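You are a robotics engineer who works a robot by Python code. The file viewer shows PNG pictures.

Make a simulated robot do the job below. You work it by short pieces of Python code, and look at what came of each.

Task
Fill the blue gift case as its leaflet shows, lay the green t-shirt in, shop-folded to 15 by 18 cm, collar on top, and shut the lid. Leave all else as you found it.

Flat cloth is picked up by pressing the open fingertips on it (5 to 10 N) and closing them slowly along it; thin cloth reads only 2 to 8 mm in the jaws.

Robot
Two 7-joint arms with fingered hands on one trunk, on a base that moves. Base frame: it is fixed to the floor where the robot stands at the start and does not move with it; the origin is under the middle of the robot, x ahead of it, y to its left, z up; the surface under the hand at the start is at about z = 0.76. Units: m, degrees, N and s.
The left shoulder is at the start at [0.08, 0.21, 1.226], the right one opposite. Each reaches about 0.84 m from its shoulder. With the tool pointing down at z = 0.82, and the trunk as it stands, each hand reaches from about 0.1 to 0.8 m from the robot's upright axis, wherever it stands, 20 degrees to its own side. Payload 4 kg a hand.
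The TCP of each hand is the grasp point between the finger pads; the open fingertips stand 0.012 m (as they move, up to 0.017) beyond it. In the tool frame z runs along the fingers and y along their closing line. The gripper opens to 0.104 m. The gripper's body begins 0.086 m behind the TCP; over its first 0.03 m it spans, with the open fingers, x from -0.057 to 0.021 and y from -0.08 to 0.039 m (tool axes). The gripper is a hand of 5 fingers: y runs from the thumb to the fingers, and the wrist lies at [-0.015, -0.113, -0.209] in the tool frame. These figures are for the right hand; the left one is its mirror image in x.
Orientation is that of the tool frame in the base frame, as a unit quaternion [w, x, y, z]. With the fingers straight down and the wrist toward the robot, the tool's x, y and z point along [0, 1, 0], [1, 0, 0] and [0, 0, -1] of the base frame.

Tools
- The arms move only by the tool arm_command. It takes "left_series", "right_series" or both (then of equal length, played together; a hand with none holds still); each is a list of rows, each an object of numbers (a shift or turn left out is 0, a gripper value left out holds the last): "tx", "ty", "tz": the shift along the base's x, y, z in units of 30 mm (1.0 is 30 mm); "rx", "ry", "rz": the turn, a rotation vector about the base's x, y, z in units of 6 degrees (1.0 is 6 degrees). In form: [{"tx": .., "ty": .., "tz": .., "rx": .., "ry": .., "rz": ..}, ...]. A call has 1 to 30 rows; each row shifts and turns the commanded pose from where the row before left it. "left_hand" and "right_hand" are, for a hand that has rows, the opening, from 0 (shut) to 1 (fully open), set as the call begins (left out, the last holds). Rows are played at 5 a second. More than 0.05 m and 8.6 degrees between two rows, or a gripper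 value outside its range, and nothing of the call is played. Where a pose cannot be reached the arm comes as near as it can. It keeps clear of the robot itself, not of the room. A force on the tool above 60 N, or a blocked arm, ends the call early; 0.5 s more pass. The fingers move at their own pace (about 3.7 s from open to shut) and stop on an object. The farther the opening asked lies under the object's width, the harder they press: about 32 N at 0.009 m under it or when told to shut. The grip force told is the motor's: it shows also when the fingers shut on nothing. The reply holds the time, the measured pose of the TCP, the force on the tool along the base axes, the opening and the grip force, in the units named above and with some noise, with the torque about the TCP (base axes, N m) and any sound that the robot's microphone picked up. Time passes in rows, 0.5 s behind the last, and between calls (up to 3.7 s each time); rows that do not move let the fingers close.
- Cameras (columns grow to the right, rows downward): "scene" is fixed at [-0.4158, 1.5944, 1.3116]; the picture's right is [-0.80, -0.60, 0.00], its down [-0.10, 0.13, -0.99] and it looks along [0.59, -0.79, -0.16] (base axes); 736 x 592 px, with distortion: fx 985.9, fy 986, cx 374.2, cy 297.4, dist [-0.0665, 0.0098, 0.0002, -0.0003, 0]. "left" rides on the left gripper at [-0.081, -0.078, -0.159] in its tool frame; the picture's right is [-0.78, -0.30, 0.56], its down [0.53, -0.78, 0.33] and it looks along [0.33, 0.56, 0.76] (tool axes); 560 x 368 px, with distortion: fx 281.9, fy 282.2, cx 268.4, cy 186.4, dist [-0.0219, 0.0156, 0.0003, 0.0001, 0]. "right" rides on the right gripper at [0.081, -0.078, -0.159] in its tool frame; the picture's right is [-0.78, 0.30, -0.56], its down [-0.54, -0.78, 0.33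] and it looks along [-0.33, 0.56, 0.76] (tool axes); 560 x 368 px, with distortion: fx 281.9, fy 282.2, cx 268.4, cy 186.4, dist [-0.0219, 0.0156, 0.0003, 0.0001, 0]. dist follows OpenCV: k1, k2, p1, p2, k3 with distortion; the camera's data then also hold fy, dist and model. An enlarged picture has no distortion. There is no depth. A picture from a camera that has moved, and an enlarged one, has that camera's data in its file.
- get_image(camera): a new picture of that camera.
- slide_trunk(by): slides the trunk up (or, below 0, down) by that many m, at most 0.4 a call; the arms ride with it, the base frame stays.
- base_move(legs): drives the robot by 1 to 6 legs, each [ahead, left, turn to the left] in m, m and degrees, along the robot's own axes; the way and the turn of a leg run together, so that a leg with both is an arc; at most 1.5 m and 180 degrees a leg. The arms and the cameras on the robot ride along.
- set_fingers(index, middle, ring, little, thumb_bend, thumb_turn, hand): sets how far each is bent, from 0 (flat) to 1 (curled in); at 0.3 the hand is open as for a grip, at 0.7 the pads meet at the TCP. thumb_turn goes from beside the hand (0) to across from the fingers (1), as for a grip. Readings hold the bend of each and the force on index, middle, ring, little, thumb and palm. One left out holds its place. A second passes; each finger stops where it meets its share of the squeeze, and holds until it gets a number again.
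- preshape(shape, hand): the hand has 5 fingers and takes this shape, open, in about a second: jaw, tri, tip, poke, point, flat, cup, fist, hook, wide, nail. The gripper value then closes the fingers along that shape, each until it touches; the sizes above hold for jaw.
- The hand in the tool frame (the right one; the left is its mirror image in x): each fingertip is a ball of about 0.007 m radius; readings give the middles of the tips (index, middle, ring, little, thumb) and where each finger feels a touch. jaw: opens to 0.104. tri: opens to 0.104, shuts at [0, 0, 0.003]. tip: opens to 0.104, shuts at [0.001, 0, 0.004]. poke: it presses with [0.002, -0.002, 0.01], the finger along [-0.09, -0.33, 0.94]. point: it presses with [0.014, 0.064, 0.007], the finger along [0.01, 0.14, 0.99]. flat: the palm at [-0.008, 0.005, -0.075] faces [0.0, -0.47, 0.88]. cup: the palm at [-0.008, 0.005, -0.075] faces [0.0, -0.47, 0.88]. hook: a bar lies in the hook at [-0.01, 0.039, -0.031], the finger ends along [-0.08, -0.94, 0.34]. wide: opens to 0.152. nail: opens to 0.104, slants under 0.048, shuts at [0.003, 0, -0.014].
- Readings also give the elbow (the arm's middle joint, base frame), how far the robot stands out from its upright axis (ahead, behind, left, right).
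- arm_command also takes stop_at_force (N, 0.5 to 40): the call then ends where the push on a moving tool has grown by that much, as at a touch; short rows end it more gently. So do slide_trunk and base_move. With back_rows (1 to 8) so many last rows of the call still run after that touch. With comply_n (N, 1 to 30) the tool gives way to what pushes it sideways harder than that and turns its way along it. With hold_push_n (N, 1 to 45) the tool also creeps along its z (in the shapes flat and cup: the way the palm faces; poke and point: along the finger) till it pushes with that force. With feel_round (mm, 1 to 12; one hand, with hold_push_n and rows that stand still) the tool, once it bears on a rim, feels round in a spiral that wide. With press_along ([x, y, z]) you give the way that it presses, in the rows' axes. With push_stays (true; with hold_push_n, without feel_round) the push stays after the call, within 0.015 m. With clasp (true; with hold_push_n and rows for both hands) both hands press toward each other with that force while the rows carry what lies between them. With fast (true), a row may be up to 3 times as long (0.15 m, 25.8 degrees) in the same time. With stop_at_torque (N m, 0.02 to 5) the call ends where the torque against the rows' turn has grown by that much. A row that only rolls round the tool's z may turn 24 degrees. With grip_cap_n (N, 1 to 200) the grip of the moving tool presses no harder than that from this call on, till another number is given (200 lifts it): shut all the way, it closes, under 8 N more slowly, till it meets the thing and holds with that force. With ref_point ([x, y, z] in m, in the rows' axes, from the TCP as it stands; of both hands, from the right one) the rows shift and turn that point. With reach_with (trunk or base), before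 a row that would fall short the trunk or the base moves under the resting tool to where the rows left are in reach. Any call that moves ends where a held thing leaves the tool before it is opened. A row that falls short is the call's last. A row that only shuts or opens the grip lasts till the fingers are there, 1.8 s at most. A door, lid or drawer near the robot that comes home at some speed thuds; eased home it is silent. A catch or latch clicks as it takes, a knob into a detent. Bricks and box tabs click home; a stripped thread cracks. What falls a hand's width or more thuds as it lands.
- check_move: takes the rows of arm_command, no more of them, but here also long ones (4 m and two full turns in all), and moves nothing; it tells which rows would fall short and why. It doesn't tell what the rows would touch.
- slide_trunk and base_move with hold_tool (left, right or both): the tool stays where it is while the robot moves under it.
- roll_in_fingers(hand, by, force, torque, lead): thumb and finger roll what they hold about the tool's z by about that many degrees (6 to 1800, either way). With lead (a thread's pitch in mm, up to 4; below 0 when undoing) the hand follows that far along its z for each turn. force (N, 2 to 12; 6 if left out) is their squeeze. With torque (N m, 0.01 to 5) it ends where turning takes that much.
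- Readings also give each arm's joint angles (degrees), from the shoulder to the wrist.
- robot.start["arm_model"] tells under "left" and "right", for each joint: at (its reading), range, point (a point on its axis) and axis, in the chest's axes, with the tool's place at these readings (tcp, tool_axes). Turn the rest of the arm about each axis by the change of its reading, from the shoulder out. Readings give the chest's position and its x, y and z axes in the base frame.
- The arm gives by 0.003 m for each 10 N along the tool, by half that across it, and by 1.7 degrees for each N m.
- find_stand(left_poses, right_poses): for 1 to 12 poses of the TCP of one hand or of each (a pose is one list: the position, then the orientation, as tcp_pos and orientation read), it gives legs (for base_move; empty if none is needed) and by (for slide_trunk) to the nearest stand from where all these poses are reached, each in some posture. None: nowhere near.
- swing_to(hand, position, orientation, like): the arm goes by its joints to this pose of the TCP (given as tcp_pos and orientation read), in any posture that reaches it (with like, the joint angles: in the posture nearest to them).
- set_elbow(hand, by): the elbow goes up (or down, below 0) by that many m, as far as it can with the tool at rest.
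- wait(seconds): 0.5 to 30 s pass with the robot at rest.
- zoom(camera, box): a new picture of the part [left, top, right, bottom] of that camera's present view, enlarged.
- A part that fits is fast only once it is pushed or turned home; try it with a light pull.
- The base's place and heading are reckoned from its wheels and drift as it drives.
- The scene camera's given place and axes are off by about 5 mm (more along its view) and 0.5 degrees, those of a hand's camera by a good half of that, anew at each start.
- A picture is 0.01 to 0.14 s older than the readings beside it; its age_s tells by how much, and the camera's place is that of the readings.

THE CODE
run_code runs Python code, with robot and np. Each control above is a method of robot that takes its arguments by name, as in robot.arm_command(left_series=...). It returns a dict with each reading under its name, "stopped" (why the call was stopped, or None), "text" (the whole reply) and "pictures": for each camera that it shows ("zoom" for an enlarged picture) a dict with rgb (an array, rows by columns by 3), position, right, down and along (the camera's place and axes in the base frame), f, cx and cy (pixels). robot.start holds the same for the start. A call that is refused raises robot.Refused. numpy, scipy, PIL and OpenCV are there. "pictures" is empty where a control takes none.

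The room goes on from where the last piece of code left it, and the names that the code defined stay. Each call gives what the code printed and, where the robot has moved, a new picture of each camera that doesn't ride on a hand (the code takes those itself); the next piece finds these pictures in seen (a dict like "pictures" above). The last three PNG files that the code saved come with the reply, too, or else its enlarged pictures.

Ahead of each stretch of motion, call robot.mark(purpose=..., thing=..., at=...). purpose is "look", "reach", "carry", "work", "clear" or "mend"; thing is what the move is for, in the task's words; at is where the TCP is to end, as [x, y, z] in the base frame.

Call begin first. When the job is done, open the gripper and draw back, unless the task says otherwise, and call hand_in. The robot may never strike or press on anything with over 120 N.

Request:
begin()

```text
The code runs in /workdir/runs/start0.
clock: 0.0
left_tcp_pos: [0.3462, 0.3699, 0.9828]
left_orientation: [0.0, 0.707, 0.707, -0.001]
left_wrist_force: [0.0, 0.0, 0.0]
left_moment: [0.0, 0.0, 0.0]
left_finger_gap: 0.1037
left_grasp_force: 0.0
left_shape: jaw
left_bend: [0.3, 0.3, 0.3, 0.3, 0.3, 0.97]
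left_finger forces: [0.0, 0.1, 0.1, 0.0, 0.1, 0.0]
left_fingertips: [[-0.006, 0.0582, 0.0034], [0.0114, 0.0588, 0.0039], [0.0283, 0.0596, 0.0004], [0.0428, 0.0566, -0.0188], [0.0, -0.0597, 0.0013]]
left_joint angles: [93.5, 27.3, -51.0, 126.9, 45.2, -104.1, -12.6]
left_elbow: [0.057, 0.335, 0.953]
right_tcp_pos: [0.4269, 0.0306, 0.9378]
right_orientation: [0.0, 0.707, 0.707, 0.0]
right_wrist_force: [0.0, 0.0, 0.0]
right_moment: [0.0, 0.0, 0.0]
right_finger_gap: 0.1037
right_grasp_force: 0.1
right_shape: jaw
right_bend: [0.3, 0.3, 0.3, 0.3, 0.3, 0.97]
right_finger forces: [0.0, 0.1, 0.0, 0.1, 0.1, 0.0]
right_fingertips: [[0.006, 0.0573, 0.0033], [-0.0108, 0.0586, 0.0038], [-0.0281, 0.0596, 0.0], [-0.043, 0.0568, -0.0196], [0.0003, -0.0583, 0.0027]]
right_joint angles: [-21.1, 26.3, -28.5, 105.4, -15.6, -103.2, 42.8]
right_elbow: [0.193, -0.177, 0.949]
trunk travel left (down, up): [-0.601, 0.239]
robot x, y, heading: [0.0011, -0.0004, -0.0]
stands out: [0.5, 0.27, 0.43, 0.29]
chest position: [0.002, 0.0014, 1.2254]
chest axes: [[1.0, 0.0, -0.0017], [0.0, 1.0, -0.0011], [0.0017, 0.0011, 1.0]]
at 0 s; pictures: scene
```

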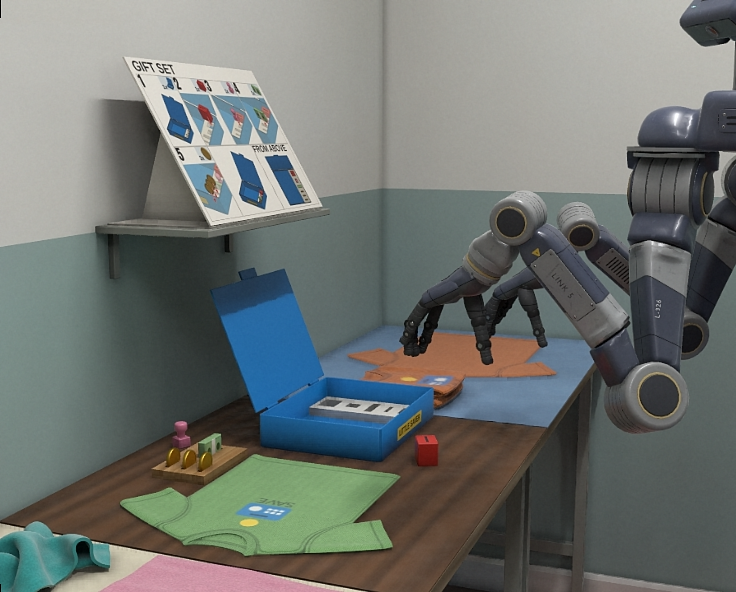

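```python
import numpy as np, cv2
from PIL import Image
print(robot.start.keys())
for k,v in robot.start['pictures'].items():
    print(k,{a:b for a,b in v.items() if a!='rgb'})
z=robot.zoom(camera='scene',box=[110,45,340,235]); Image.fromarray(z['pictures']['zoom']['rgb']).save('z1.png')
l=robot.get_image(camera='left'); Image.fromarray(l['pictures']['left']['rgb']).save('l.png')
r=robot.get_image(camera='right'); Image.fromarray(r['pictures']['right']['rgb']).save('r.png')
print(z['pictures']['zoom']['rgb'].shape, z['text'])
print(l['text'])
print(robot.start['arm_model'])
```

```text
dict_keys(['stopped', 'text', 'clock', 'left_tcp_pos', 'left_orientation', 'left_wrist_force', 'left_moment', 'left_finger_gap', 'left_grasp_force', 'left_shape', 'left_bend', 'left_finger forces', 'left_fingertips', 'left_joint angles', 'left_elbow', 'right_tcp_pos', 'right_orientation', 'right_wrist_force', 'right_moment', 'right_finger_gap', 'right_grasp_force', 'right_shape', 'right_bend', 'right_finger forces', 'right_fingertips', 'right_joint angles', 'right_elbow', 'trunk travel left (down, up)', 'robot x, y, heading', 'stands out', 'chest position', 'chest axes', 'pictures', 'arm_model'])
scene {'position': array([-0.4158,  1.5944,  1.3116]), 'right': array([-0.8036, -0.5951,  0.    ]), 'down': array([-0.0971,  0.1312, -0.9866]), 'along': array([ 0.5872, -0.7928, -0.1632]), 'f': 985.9, 'cx': 374.2, 'cy': 297.4, 'fy': 986.0, 'dist': array([-0.0665,  0.0098,  0.0002, -0.0003,  0.    ]), 'model': 'radial', 'age_s': 0.03}
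right {'position': array([0.3488, 0.1123, 1.0972]), 'right': array([ 0.2972, -0.7757,  0.5566]), 'down': array([-0.7767, -0.5356, -0.3317]), 'along': array([ 0.5554, -0.3338, -0.7617]), 'f': 281.9, 'cx': 268.4, 'cy': 186.4, 'fy': 282.2, 'dist': array([-0.0219,  0.0156,  0.0003,  0.0001,  0.    ]), 'model': 'radial', 'age_s': 0.031}
left {'position': array([0.2679, 0.2894, 1.1429]), 'right': array([-0.2957, -0.777 , -0.5559]), 'down': array([-0.7782,  0.5334, -0.3315]), 'along': array([ 0.554 ,  0.3346, -0.7623]), 'f': 281.9, 'cx': 268.4, 'cy': 186.4, 'fy': 282.2, 'dist': array([-0.0219,  0.0156,  0.0003,  0.0001,  0.    ]), 'model': 'radial', 'age_s': 0.029}
(589, 736, 3) 3.06 times; it has an f, cx and cy of its own
taken
{'left': {'at': [93.54, 27.25, -50.96, 126.87, 45.17, -104.08, -12.57], 'range': [[-107.0, 107.0], [-66.0, 124.0], [-147.0, 147.0], [2.0, 147.0], [-164.0, 164.0], [-115.0, 115.0], [-172.0, 172.0]], 'point': [[0.0778, 0.2086, 0.0705], [0.078, 0.2086, 0.0005], [0.0756, 0.2499, -0.0795], [0.0551, 0.3339, -0.2719], [0.1051, 0.3395, -0.1877], [0.2291, 0.3825, -0.0316], [0.2714, 0.3825, -0.0874]], 'axis': [[-0.0017, -0.0011, 1.0], [0.9981, 0.0618, 0.0017], [0.0268, -0.458, 0.8885], [0.6719, -0.6499, -0.3553], [-0.6082, -0.2105, -0.7653], [0.174, -0.9761, 0.1301], [-0.6032, -0.0012, 0.7976]], 'slides': [False, False, False, False, False, False, False], 'tcp': [0.343, 0.3678, -0.2406], 'tool_axes': [[-0.0005, 1.0, 0.0012], [1.0, 0.0005, 0.0018], [0.0018, 0.0012, -1.0]]}, 'right': {'at': [-21.11, 26.26, -28.51, 105.38, -15.64, -103.15, 42.75], 'range': [[-107.0, 107.0], [-66.0, 124.0], [-147.0, 147.0], [2.0, 147.0], [-164.0, 164.0], [-115.0, 115.0], [-172.0, 172.0]], 'point': [[0.0778, -0.2114, 0.07], [0.078, -0.2114, 0.0], [0.1152, -0.1969, -0.0806], [0.191, -0.1778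, -0.2766], [0.2215, -0.1214, -0.2024], [0.3098, 0.0132, -0.0771], [0.352, 0.0133, -0.1329]], 'axis': [[0.0017, 0.0011, -1.0], [0.3601, -0.9329, -0.0004], [0.4142, 0.1603, -0.8959], [0.7155, -0.6658, 0.2116], [0.4325, 0.6601, 0.6142], [0.5411, -0.7349, 0.4087], [0.6038, 0.0013, -0.7971]], 'slides': [False, False, False, False, False, False, False], 'tcp': [0.4238, 0.0286, -0.2861], 'tool_axes': [[-0.0001, 1.0, 0.0016], [1.0, 0.0001, 0.0025], [0.0025, 0.0016, -1.0]]}}
at 0 s; pictures: z1.png, l.png, r.png
```

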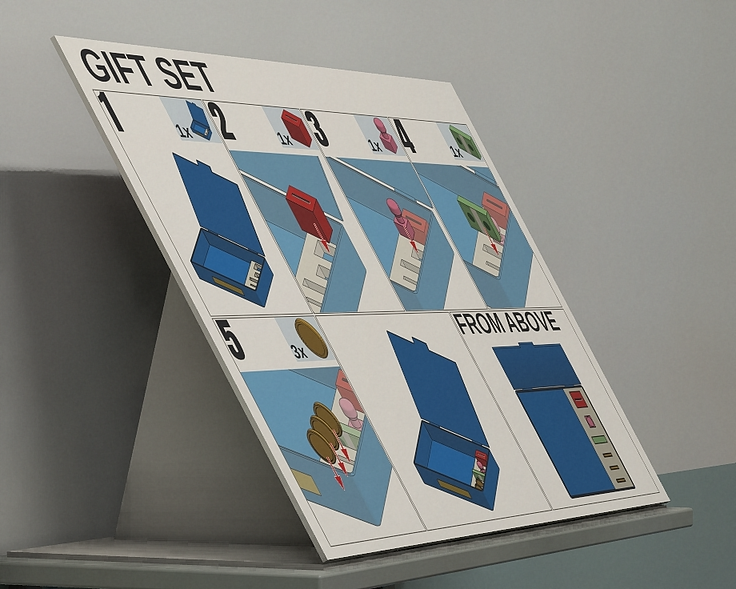

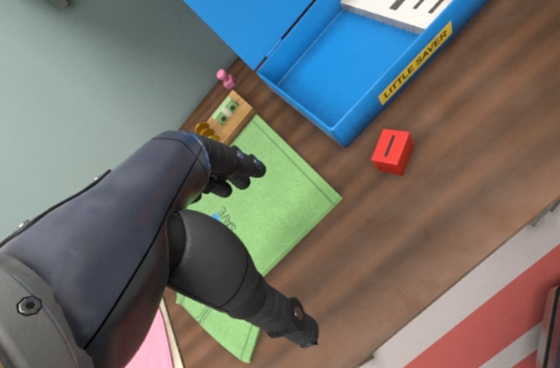

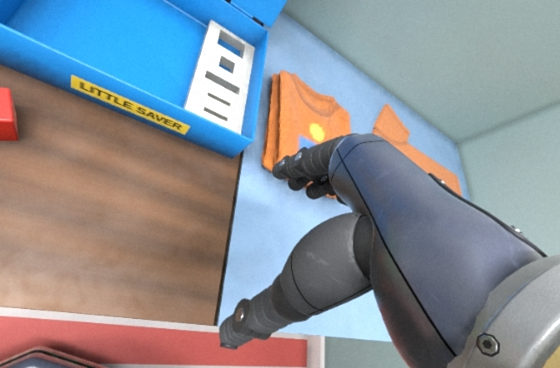

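```python
def Z(cam,box,name):
    z=robot.zoom(camera=cam,box=box); p=z['pictures']['zoom']; Image.fromarray(p['rgb']).save(name); return p
a=Z('scene',[130,65,230,150],'z1.png')
b=Z('scene',[200,65,300,150],'z2.png')
c=Z('scene',[165,135,325,228],'z3.png')
```

```text
at 0 s; pictures: z1.png, z2.png, z3.png
```

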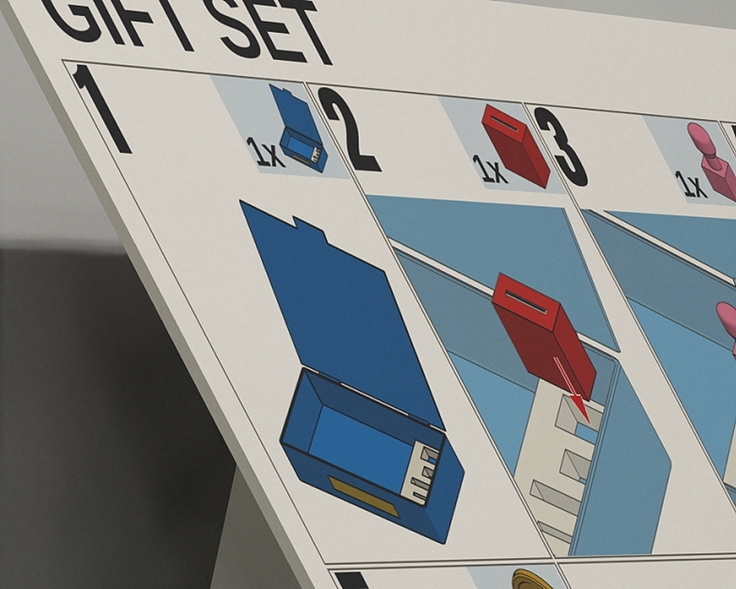

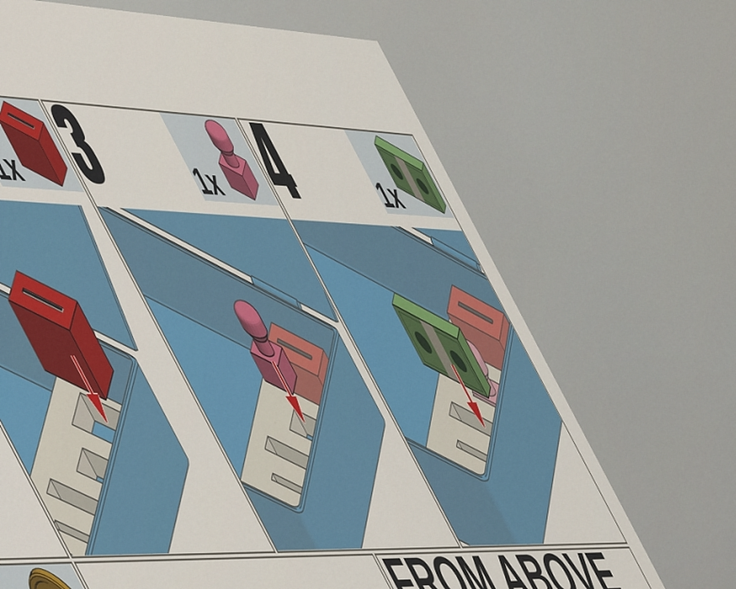

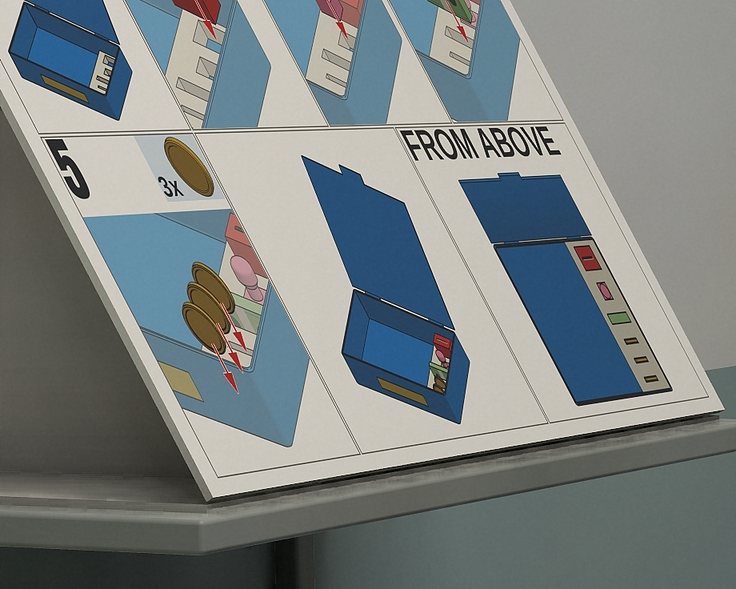

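```python
S_case=Z('scene',[245,350,455,480],'z1.png')
S_items=Z('scene',[140,405,260,495],'z2.png')
S_shirt=Z('scene',[105,430,415,570],'z3.png')
```

```text
at 0 s; pictures: z1.png, z2.png, z3.png
```

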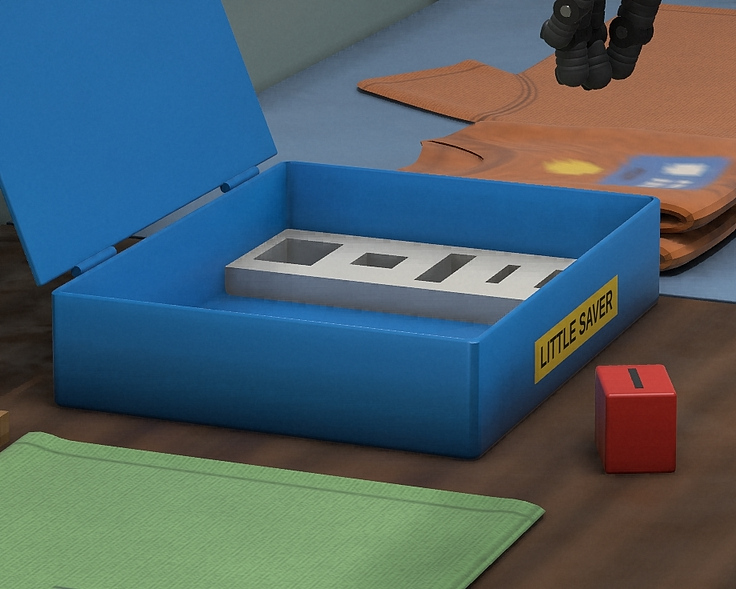

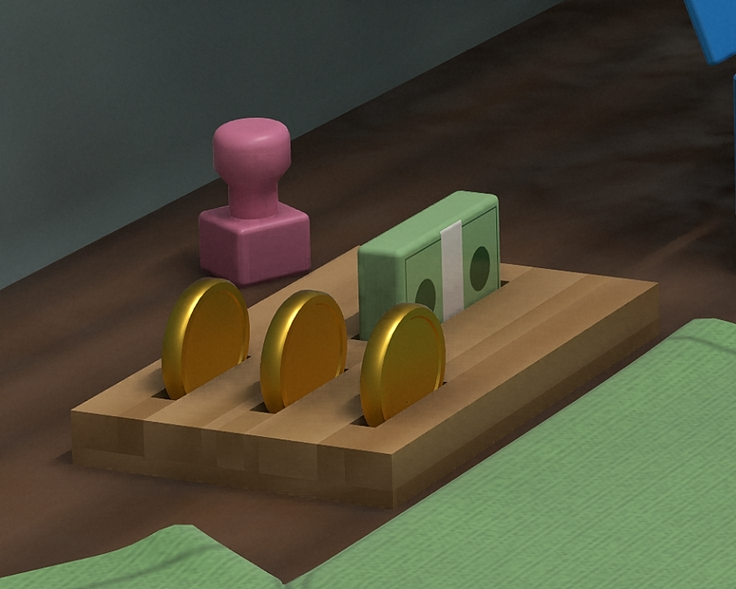

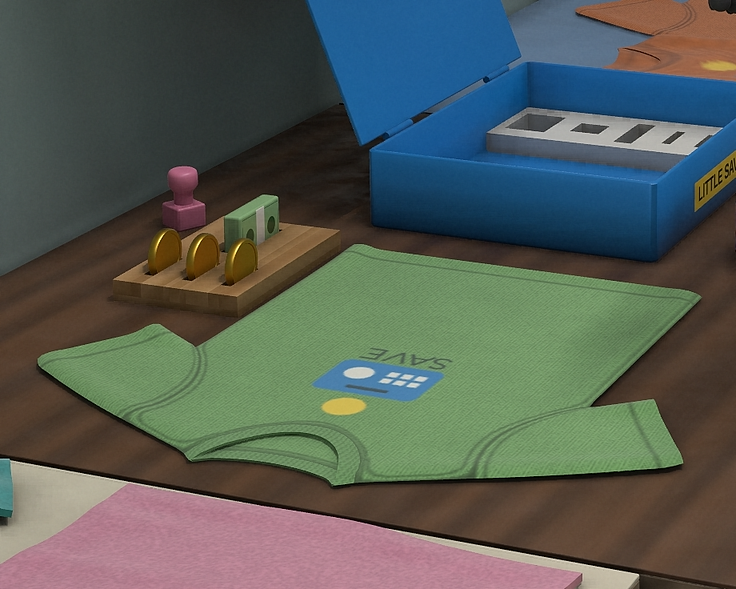

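```python
from scipy.spatial.transform import Rotation as Rot
def ray(p,u,v):
    x=(u-p['cx'])/p['f']; y=(v-p['cy'])/p.get('fy',p['f'])
    if 'dist' in p and p['dist'] is not None and np.any(p['dist']):
        K=np.array([[p['f'],0,p['cx']],[0,p.get('fy',p['f']),p['cy']],[0,0,1.]])
        x,y=cv2.undistortPoints(np.array([[[u,v]]],float),K,np.array(p['dist'],float))[0,0]
    d=np.array(p['along'])+x*np.array(p['right'])+y*np.array(p['down'])
    return np.array(p['position'],float),d/np.linalg.norm(d)
def onz(p,u,v,z):
    o,d=ray(p,u,v); return o+d*(z-o[2])/d[2]
def proj(p,X):
    X=np.atleast_2d(X)-np.array(p['position'])
    c=np.stack([X@p['right'],X@p['down'],X@p['along']],1)
    x=c[:,0]/c[:,2]; y=c[:,1]/c[:,2]
    if 'dist' in p and p['dist'] is not None:
        k1,k2,p1,p2,k3=p['dist']; r2=x*x+y*y; s=1+k1*r2+k2*r2*r2+k3*r2**3
        x,y=x*s+2*p1*x*y+p2*(r2+2*x*x), y*s+p1*(r2+2*y*y)+2*p2*x*y
    return np.stack([x*p['f']+p['cx'],y*p.get('fy',p['f'])+p['cy']],1)
def tri(*obs):
    A=np.zeros((3,3));b=np.zeros(3);rs=[]
    for p,u,v in obs:
        o,d=ray(p,u,v); M=np.eye(3)-np.outer(d,d); A+=M; b+=M@o; rs.append((o,M))
    X=np.linalg.solve(A,b)
    return X,[round(float(np.linalg.norm(M@(X-o))),4) for o,M in rs]
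np.set_printoptions(precision=4,suppress=True)
L0=l['pictures']['left'];R0=r['pictures']['right'];S0=robot.start['pictures']['scene']
print({k:v for k,v in S_shirt.items() if k!='rgb'})
for n,uv in dict(hemfar=(355,245),hemnear=(701,296),armpitnear=(590,406),slvn1=(655,400),slvn2=(683,464),colN=(333,486),colF=(188,461),slvf2=(38,362),slvf1=(157,324),armpitfar=(197,345)).items():
    print(n,onz(S_shirt,*uv,0.762))
Lz=Z('left',[180,0,500,210],'z1.png')
Rz=Z('right',[130,0,400,180],'z2.png')
Z('scene',[310,320,580,430],'z3.png');
```

```text
{'position': array([-0.4158,  1.5944,  1.3116]), 'right': array([-0.8036, -0.5951,  0.    ]), 'down': array([-0.0971,  0.1312, -0.9866]), 'along': array([ 0.5872, -0.7928, -0.1632]), 'f': 2319.2, 'cx': 639.4, 'cy': -125.9, 'age_s': 0.03}
hemfar [0.7318 0.3978 0.762 ]
hemnear [0.4634 0.3358 0.762 ]
armpitnear [0.4055 0.536  0.762 ]
slvn1 [0.3793 0.5048 0.762 ]
slvn2 [0.3106 0.5717 0.762 ]
colN [0.4508 0.7125 0.762 ]
colF [0.5414 0.7374 0.762 ]
slvf2 [0.7333 0.6888 0.762 ]
slvf1 [0.7242 0.5969 0.762 ]
armpitfar [0.6739 0.6077 0.762 ]
at 0 s; pictures: z1.png, z2.png, z3.png
```

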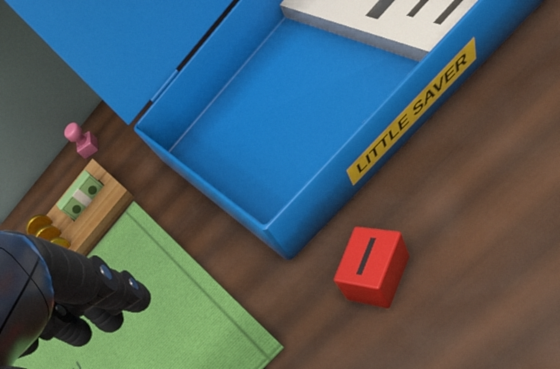

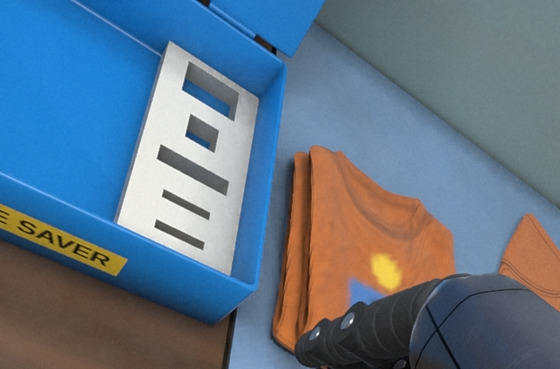

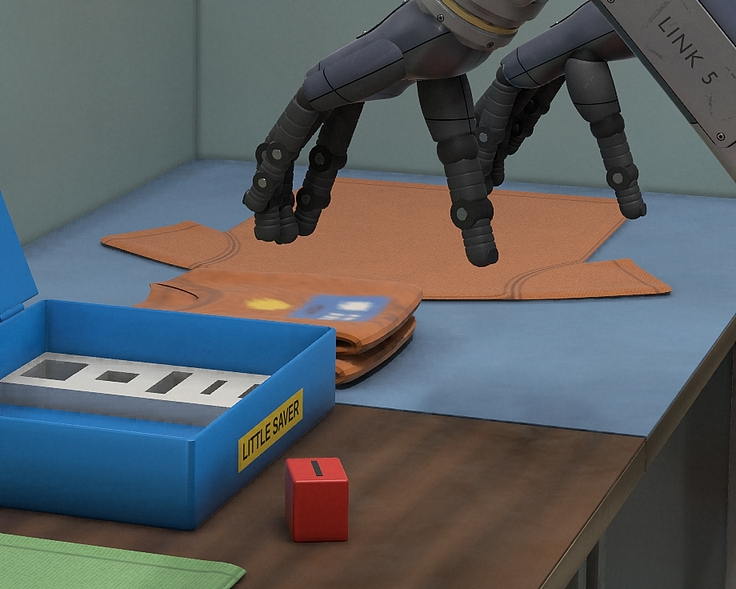

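```python
def up(p,name,s=2,grid=50):
    im=cv2.resize(p['rgb'],None,fx=s,fy=s,interpolation=cv2.INTER_CUBIC)
    Image.fromarray(im).save(name)
Lred=Z('left',[350,115,440,180],'z1.png'); up(Lred,'z1.png')
Sred=Z('scene',[400,425,455,475],'z2.png')
Rins=Z('right',[160,10,290,165],'z3.png'); up(Rins,'z3.png')
print(Lred['rgb'].shape,Sred['rgb'].shape,Rins['rgb'].shape)
```

```text
(369, 560, 3) (589, 736, 3) (369, 560, 3)
at 0 s; pictures: z1.png, z2.png, z3.png
```

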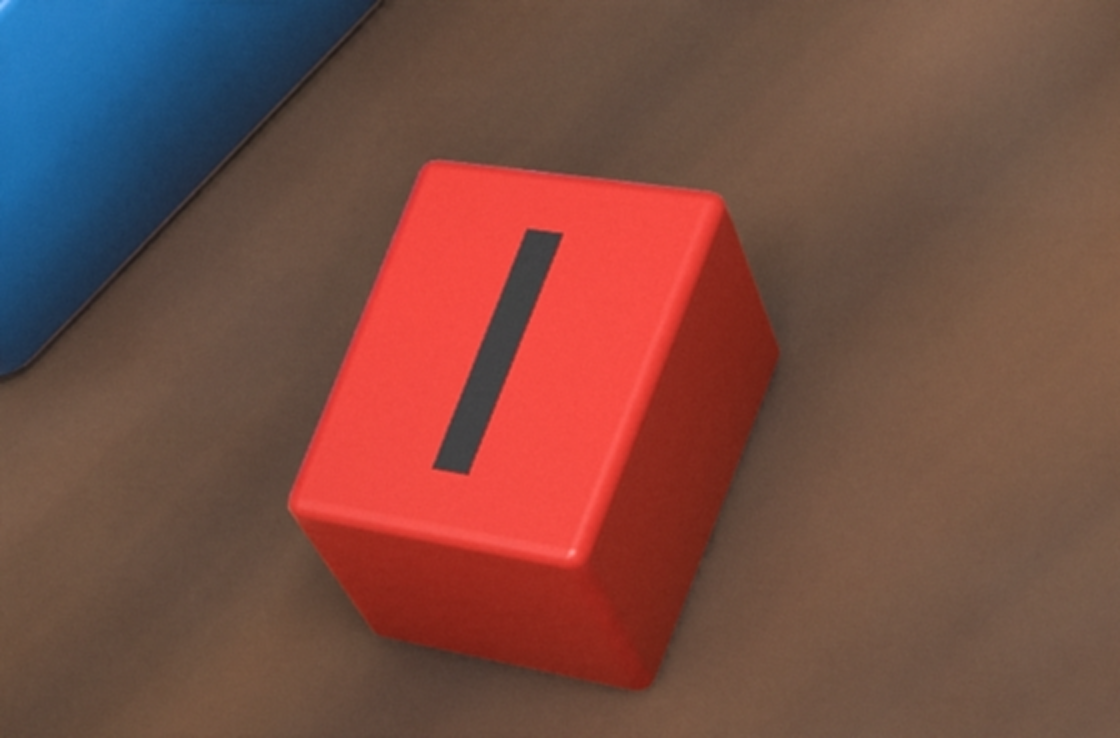

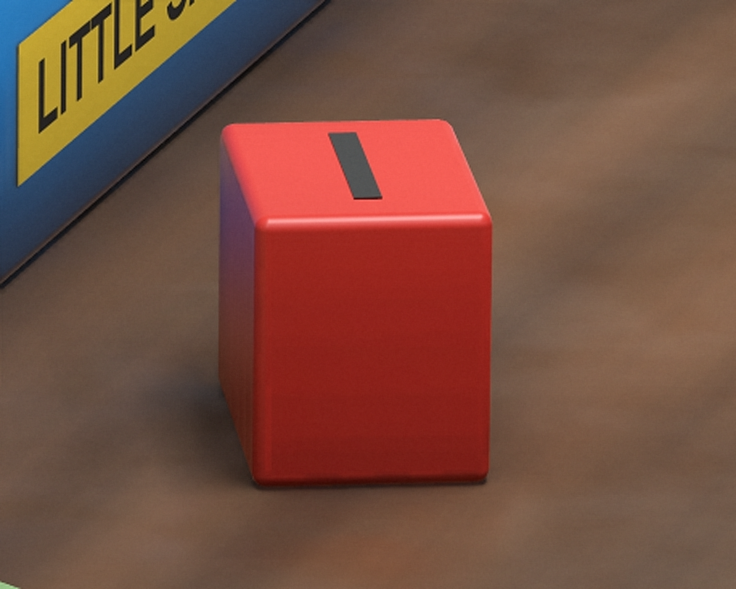

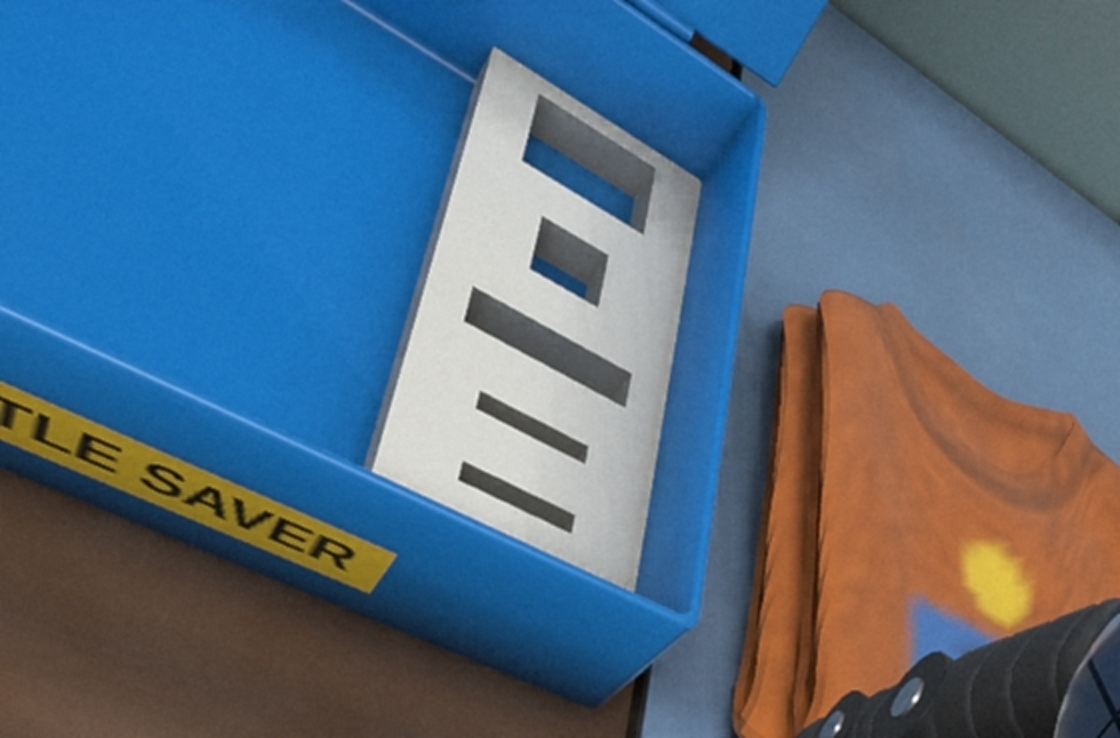

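```python
Sins=Z('scene',[300,375,440,430],'z1.png'); up(Sins,'z1.png')
Lins=Z('left',[330,0,470,60],'z2.png'); up(Lins,'z2.png')
Rred=Z('right',[0,60,120,150],'z3.png'); up(Rred,'z3.png')
```

```text
at 0 s; pictures: z1.png, z2.png, z3.png
```

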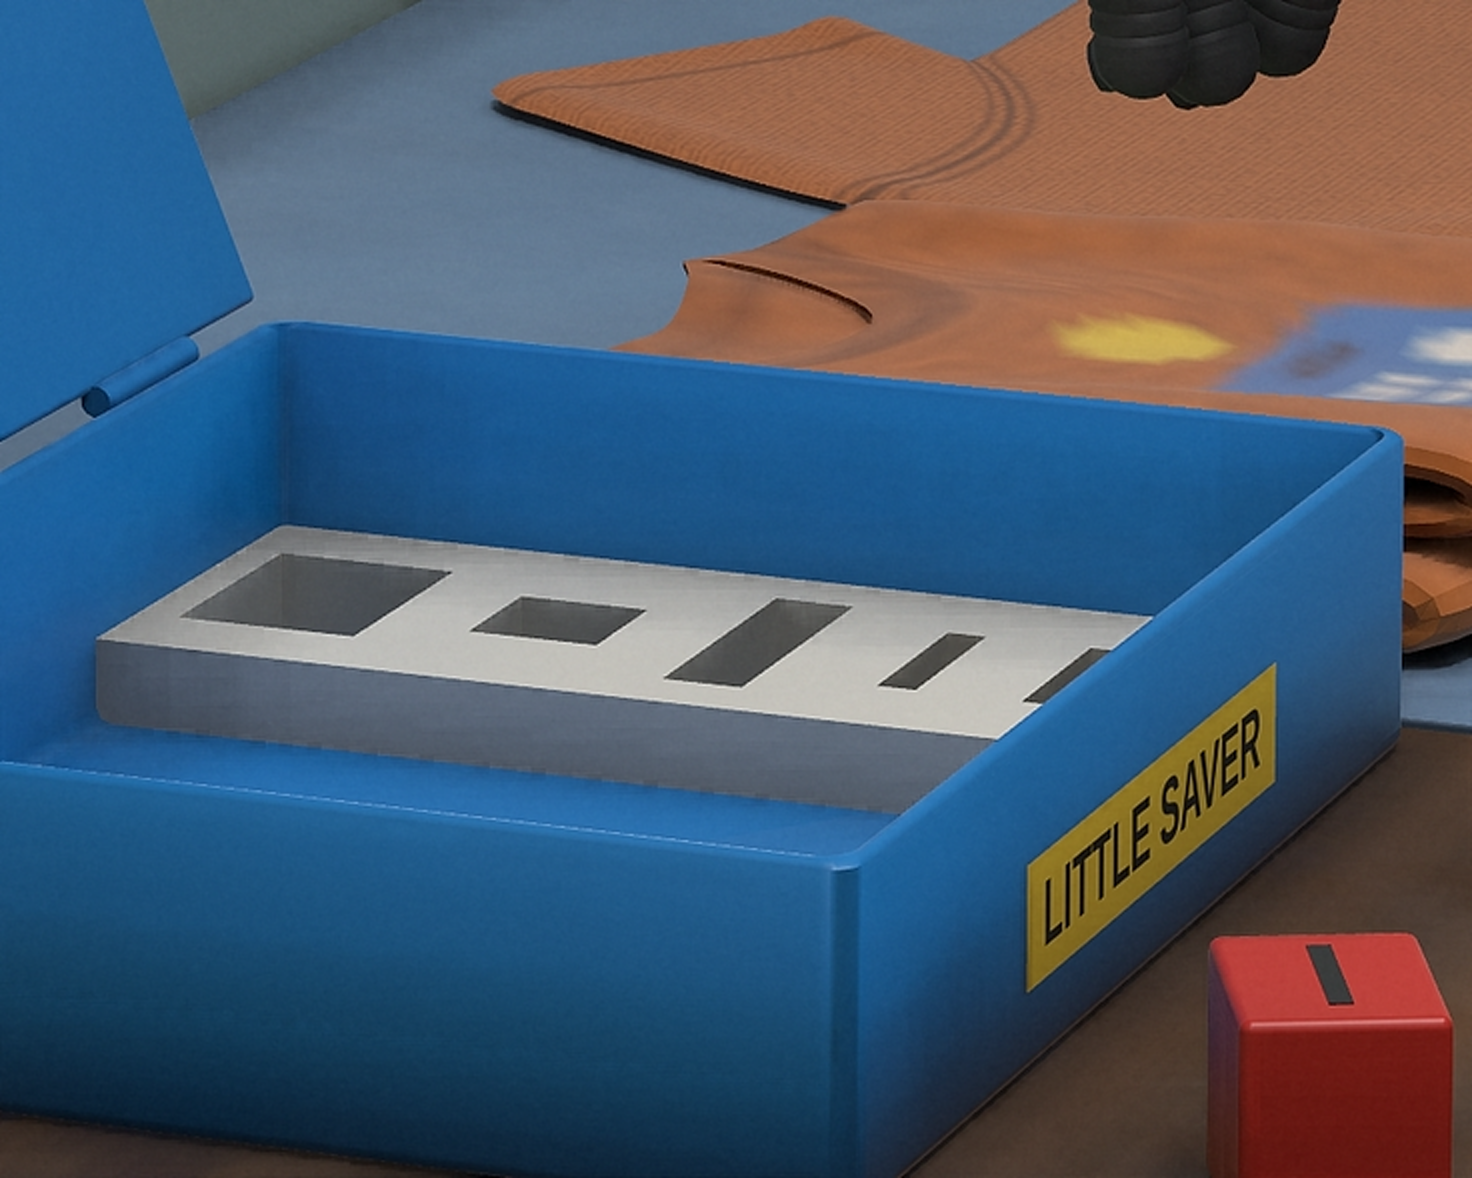

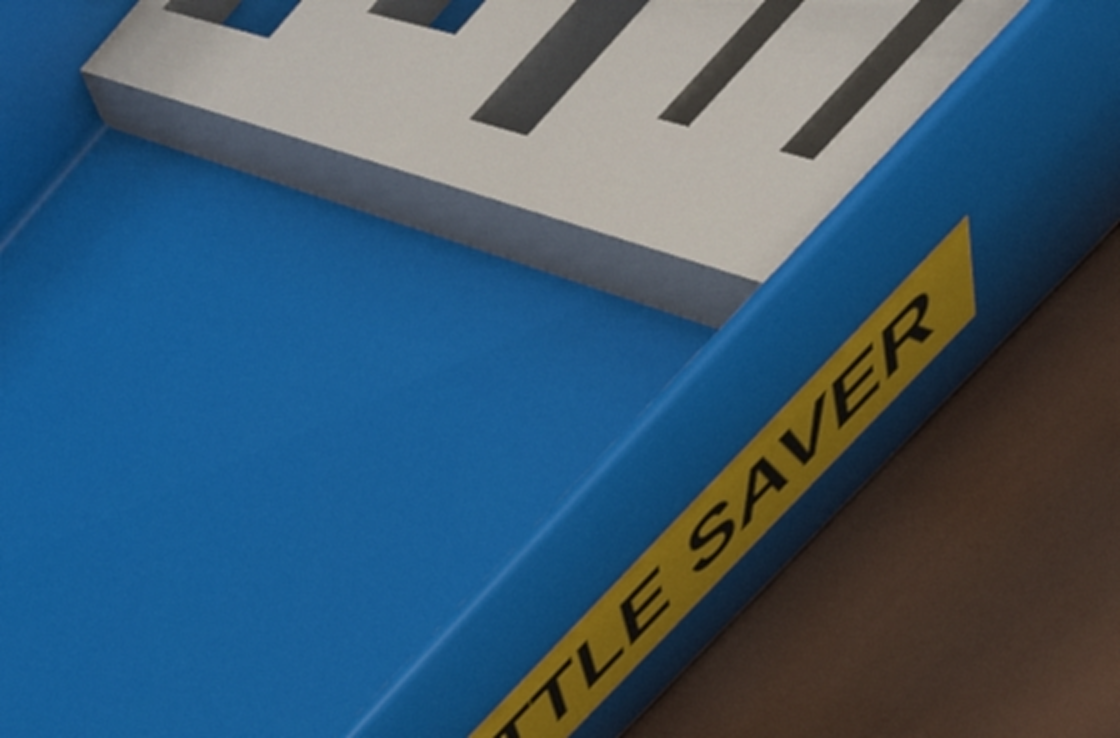

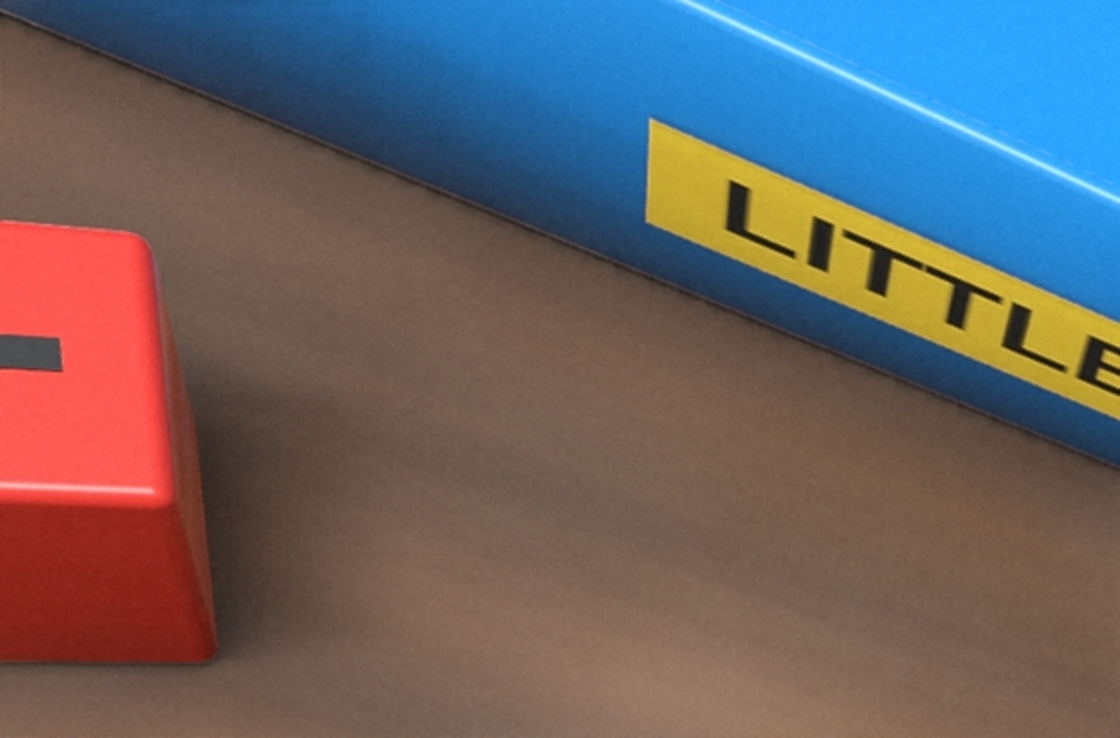

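```python
from scipy.optimize import least_squares
for p_,c_ in [(S0,'scene'),(S_case,'scene'),(S_items,'scene'),(S_shirt,'scene'),(Sred,'scene'),(Sins,'scene'),(L0,'left'),(Lz,'left'),(Lred,'left'),(Lins,'left'),(R0,'right'),(Rz,'right'),(Rins,'right'),(Rred,'right')]: p_['cam']=c_
def Z(cam,box,name=None,s=1):
    z=robot.zoom(camera=cam,box=[int(b) for b in box]); p=z['pictures']['zoom']; p['cam']=cam
    if name: up(p,name,s)
    return p
def G(cam,name=None,s=1):
    p=robot.get_image(camera=cam)['pictures'][cam]; p['cam']=cam
    if name: up(p,name,s)
    return p
def h(p,u,v,s=2): return (p,(u+.5)/s-.5,(v+.5)/s-.5)
OBS={}
def add(n,*o): OBS.setdefault(n,[]).extend(o)
add('insFL',h(Rins,495,47),h(Lins,82,70),h(Sins,97,639))
add('p1FL',h(Rins,540,95),h(Lins,164,9),h(Sins,183,617))
add('p1NL',h(Rins,523,160),h(Lins,271,37),h(Sins,355,635))
add('p1FR',h(Rins,655,168),h(Sins,281,553)); add('p1NR',h(Rins,643,234),h(Sins,453,572))
add('p2FL',h(Rins,542,216),h(Lins,369,12),h(Sins,471,631)); add('p2NL',h(Rins,530,268),h(Lins,455,34),h(Sins,598,645))
add('p2FR',h(Rins,608,256),h(Sins,521,597)); add('p2NR',h(Rins,599,307),h(Sins,647,610))
add('p3FL',h(Rins,473,287),h(Lins,471,119),h(Sins,664,679)); add('p3NL',h(Rins,464,322),h(Lins,527,135),h(Sins,741,687))
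add('p3FR',h(Rins,631,374),h(Sins,776,598)); add('p3NR',h(Rins,626,407),h(Sins,852,606))
add('p4FL',h(Rins,480,392),h(Lins,659,119),h(Sins,878,686)); add('p4NL',h(Rins,476,409),h(Lins,689,127),h(Sins,916,690))
add('p4FR',h(Rins,588,446),h(Sins,945,633)); add('p4NR',h(Rins,585,463),h(Sins,983,637))
add('p5FL',h(Rins,463,462),h(Lins,780,151),h(Sins,1024,701)); add('p5NL',h(Rins,458,480),h(Lins,813,159))
add('p5FR',h(Rins,574,514),h(Sins,1090,648))
add('labTR',h(Rins,397,553),h(Lins,968,215),h(Sins,1276,662)); add('labBR',h(Rins,371,594),h(Lins,976,314),h(Sins,1275,781))
add('labTL',h(Rred,651,118),h(Sins,1027,866)); add('labBL',h(Rred,646,221),h(Sins,1028,993))
add('rs1',h(Lred,527,229),(Sred,328,133),h(Rred,60,338)); add('rs2',h(Lred,563,233),(Sred,356,132),h(Rred,62,371))
add('rs3',h(Lred,469,475),(Sred,382,198)); add('rs4',h(Lred,432,469),(Sred,354,199))
CORR={'scene':np.zeros(6),'left':np.zeros(6),'right':np.zeros(6)}
def cor(p,C=None):
    C=C or CORR; c=C[p['cam']]
    M=np.stack([p['right'],p['down'],p['along']],1)
    U,_,Vt=np.linalg.svd(M); M=U@Vt
    q=dict(p); q['position']=np.array(p['position'])+M@c[:3]
    M2=M@Rot.from_rotvec(c[3:]).as_matrix()
    q['right'],q['down'],q['along']=M2.T
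    return q
PTS={}
def BA(extra=None,verbose=True):
    global CORR
    names=[n for n in OBS if len(OBS[n])>1]
    X0=np.array([tri(*[(cor(p),u,v) for p,u,v in OBS[n]])[0] for n in names])
    cams=['scene','left','right']
    sig={'scene':np.array([.004,.004,.008,.006,.006,.006]),'left':np.array([.002,.002,.003,.0035,.0035,.0035])}; sig['right']=sig['left']
    def res(x):
        C={c:x[6*i:6*i+6] for i,c in enumerate(cams)}; X=x[18:].reshape(-1,3); r=[]; cache={}
        for n,P in zip(names,X):
            for p,u,v in OBS[n]:
                if id(p) not in cache: cache[id(p)]=cor(p,C)
                q=cache[id(p)]
                dist=np.linalg.norm(P-q['position'])
                r+=list((proj(q,P)[0]-[u,v])/p['f']*dist/0.0004)
        for c in cams: r+=list(C[c]/sig[c])
        if extra: r+=list(extra(dict(zip(names,X)),C))
        return np.array(r)
    s=least_squares(res,np.r_[np.concatenate([CORR[c] for c in cams]),X0.ravel()],loss='soft_l1',x_scale=0.001)
    CORR={c:s.x[6*i:6*i+6] for i,c in enumerate(cams)}
    for n,P in zip(names,s.x[18:].reshape(-1,3)):
        PTS[n]=P
        if verbose: print(n,P,tri(*[(cor(p),u,v) for p,u,v in OBS[n]])[1])
    print(CORR,s.cost)
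for n in ['insFL','p3FL','labTR','rs1']: print(n,tri(*OBS[n]))
BA()
```

```text
insFL (array([0.7884, 0.1778, 0.7857]), [0.0003, 0.0033, 0.0031])
p3FL (array([0.6874, 0.1369, 0.7863]), [0.0004, 0.0027, 0.003])
labTR (array([0.5708, 0.1113, 0.8041]), [0.0001, 0.0023, 0.0024])
rs1 (array([0.4713, 0.2523, 0.8065]), [0.002, 0.0017, 0.0004])
insFL [0.7894 0.1783 0.7828] [0.0002, 0.0002, 0.0]
p1FL [0.7858 0.1578 0.7829] [0.0001, 0.0002, 0.0001]
p1NL [0.752  0.1486 0.7831] [0.0003, 0.0002, 0.0001]
p1FR [0.7987 0.1128 0.7829] [0.0002, 0.0002]
p1NR [0.7646 0.1035 0.7829] [0.0001, 0.0001]
p2FL [0.7367 0.1333 0.7828] [0.0001, 0.0002, 0.0001]
p2NL [0.7125 0.1267 0.7829] [0.0002, 0.0001, 0.0003]
p2FR [0.7438 0.109  0.7824] [0.0002, 0.0002]
p2NR [0.7196 0.1021 0.7826] [0.0002, 0.0002]
p3FL [0.6893 0.1368 0.7825] [0.0001, 0.0001, 0.0]
p3NL [0.6748 0.1328 0.7825] [0.0002, 0.0002, 0.0001]
p3FR [0.7044 0.0817 0.7825] [0.0002, 0.0002]
p3NR [0.69   0.0775 0.7826] [0.0, 0.0]
p4FL [0.6552 0.1171 0.7822] [0.0001, 0.0001, 0.0001]
p4NL [0.6482 0.1152 0.7823] [0.0, 0.0, 0.0]
p4FR [0.6657 0.0814 0.7821] [0.0002, 0.0002]
p4NR [0.6586 0.0794 0.7822] [0.0, 0.0]
p5FL [0.6281 0.1097 0.7824] [0.0001, 0.0002, 0.0]
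p5NL [0.6211 0.108  0.7826] [0.0001, 0.0001]
p5FR [0.6381 0.0742 0.7824] [0.0, 0.0]
labTR [0.5731 0.1102 0.7992] [0.0003, 0.0002, 0.0002]
labBR [0.5734 0.1099 0.777 ] [0.0001, 0.0001, 0.0]
labTL [0.539  0.2357 0.7991] [0.0, 0.0]
labBL [0.5388 0.2358 0.7772] [0.0001, 0.0001]
rs1 [0.4722 0.2529 0.8021] [0.0001, 0.0, 0.0001]
rs2 [0.4691 0.2503 0.8022] [0.0, 0.0, 0.0]
rs3 [0.4495 0.2731 0.802 ] [0.0, 0.0]
rs4 [0.4526 0.2759 0.802 ] [0.0, 0.0]
{'scene': array([-0.0017,  0.    ,  0.0021, -0.003 ,  0.0016,  0.0028]), 'left': array([ 0.0002,  0.0006, -0.0003,  0.0002, -0.0044, -0.0006]), 'right': array([ 0.0004, -0.0001,  0.0001, -0.0017,  0.0006, -0.0056])} 6.80938465825472
at 0 s; pictures: none, as the robot has not moved
```

```python
Litems=Z('left',[185,55,275,150],'z1.png',2)
Sit2=Z('scene',[145,415,255,490],'z2.png',2)
Lsh=Z('left',[130,90,380,368],'z3.png',2)
Sc=cor(S0);Lc=cor(L0);Rc=cor(R0)
for n,(p,u,v) in dict(e1=(Sc,548,428),e2=(Sc,420,591),e3=(Sc,594,365),far1=(Sc,2,520),far2=(Sc,240,400),far3=(Sc,382,325),le1=(Sc,2,521),le2=(Sc,350,590),L1=(Lc,372,357),L2=(Lc,558,197),R1=(Rc,0,305),R2=(Rc,218,326),R3=(Rc,440,348)).items():
    print(n,onz(p,u,v,0.76))
```

```text
e1 [ 0.384  -0.0369  0.76  ]
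e2 [0.2066 0.6616 0.76  ]
e3 [ 0.5242 -0.5612  0.76  ]
far1 [0.8163 0.8378 0.76  ]
far2 [0.9932 0.1605 0.76  ]
far3 [ 1.227 -0.666  0.76 ]
le1 [0.813 0.84  0.76 ]
le2 [0.2772 0.7096 0.76  ]
L1 [0.2586 0.4124 0.76  ]
L2 [0.3307 0.1638 0.76  ]
R1 [0.3345 0.1535 0.76  ]
R2 [ 0.3867 -0.0409  0.76  ]
R3 [ 0.5109 -0.5095  0.76  ]
at 0 s; pictures: z1.png, z2.png, z3.png
```

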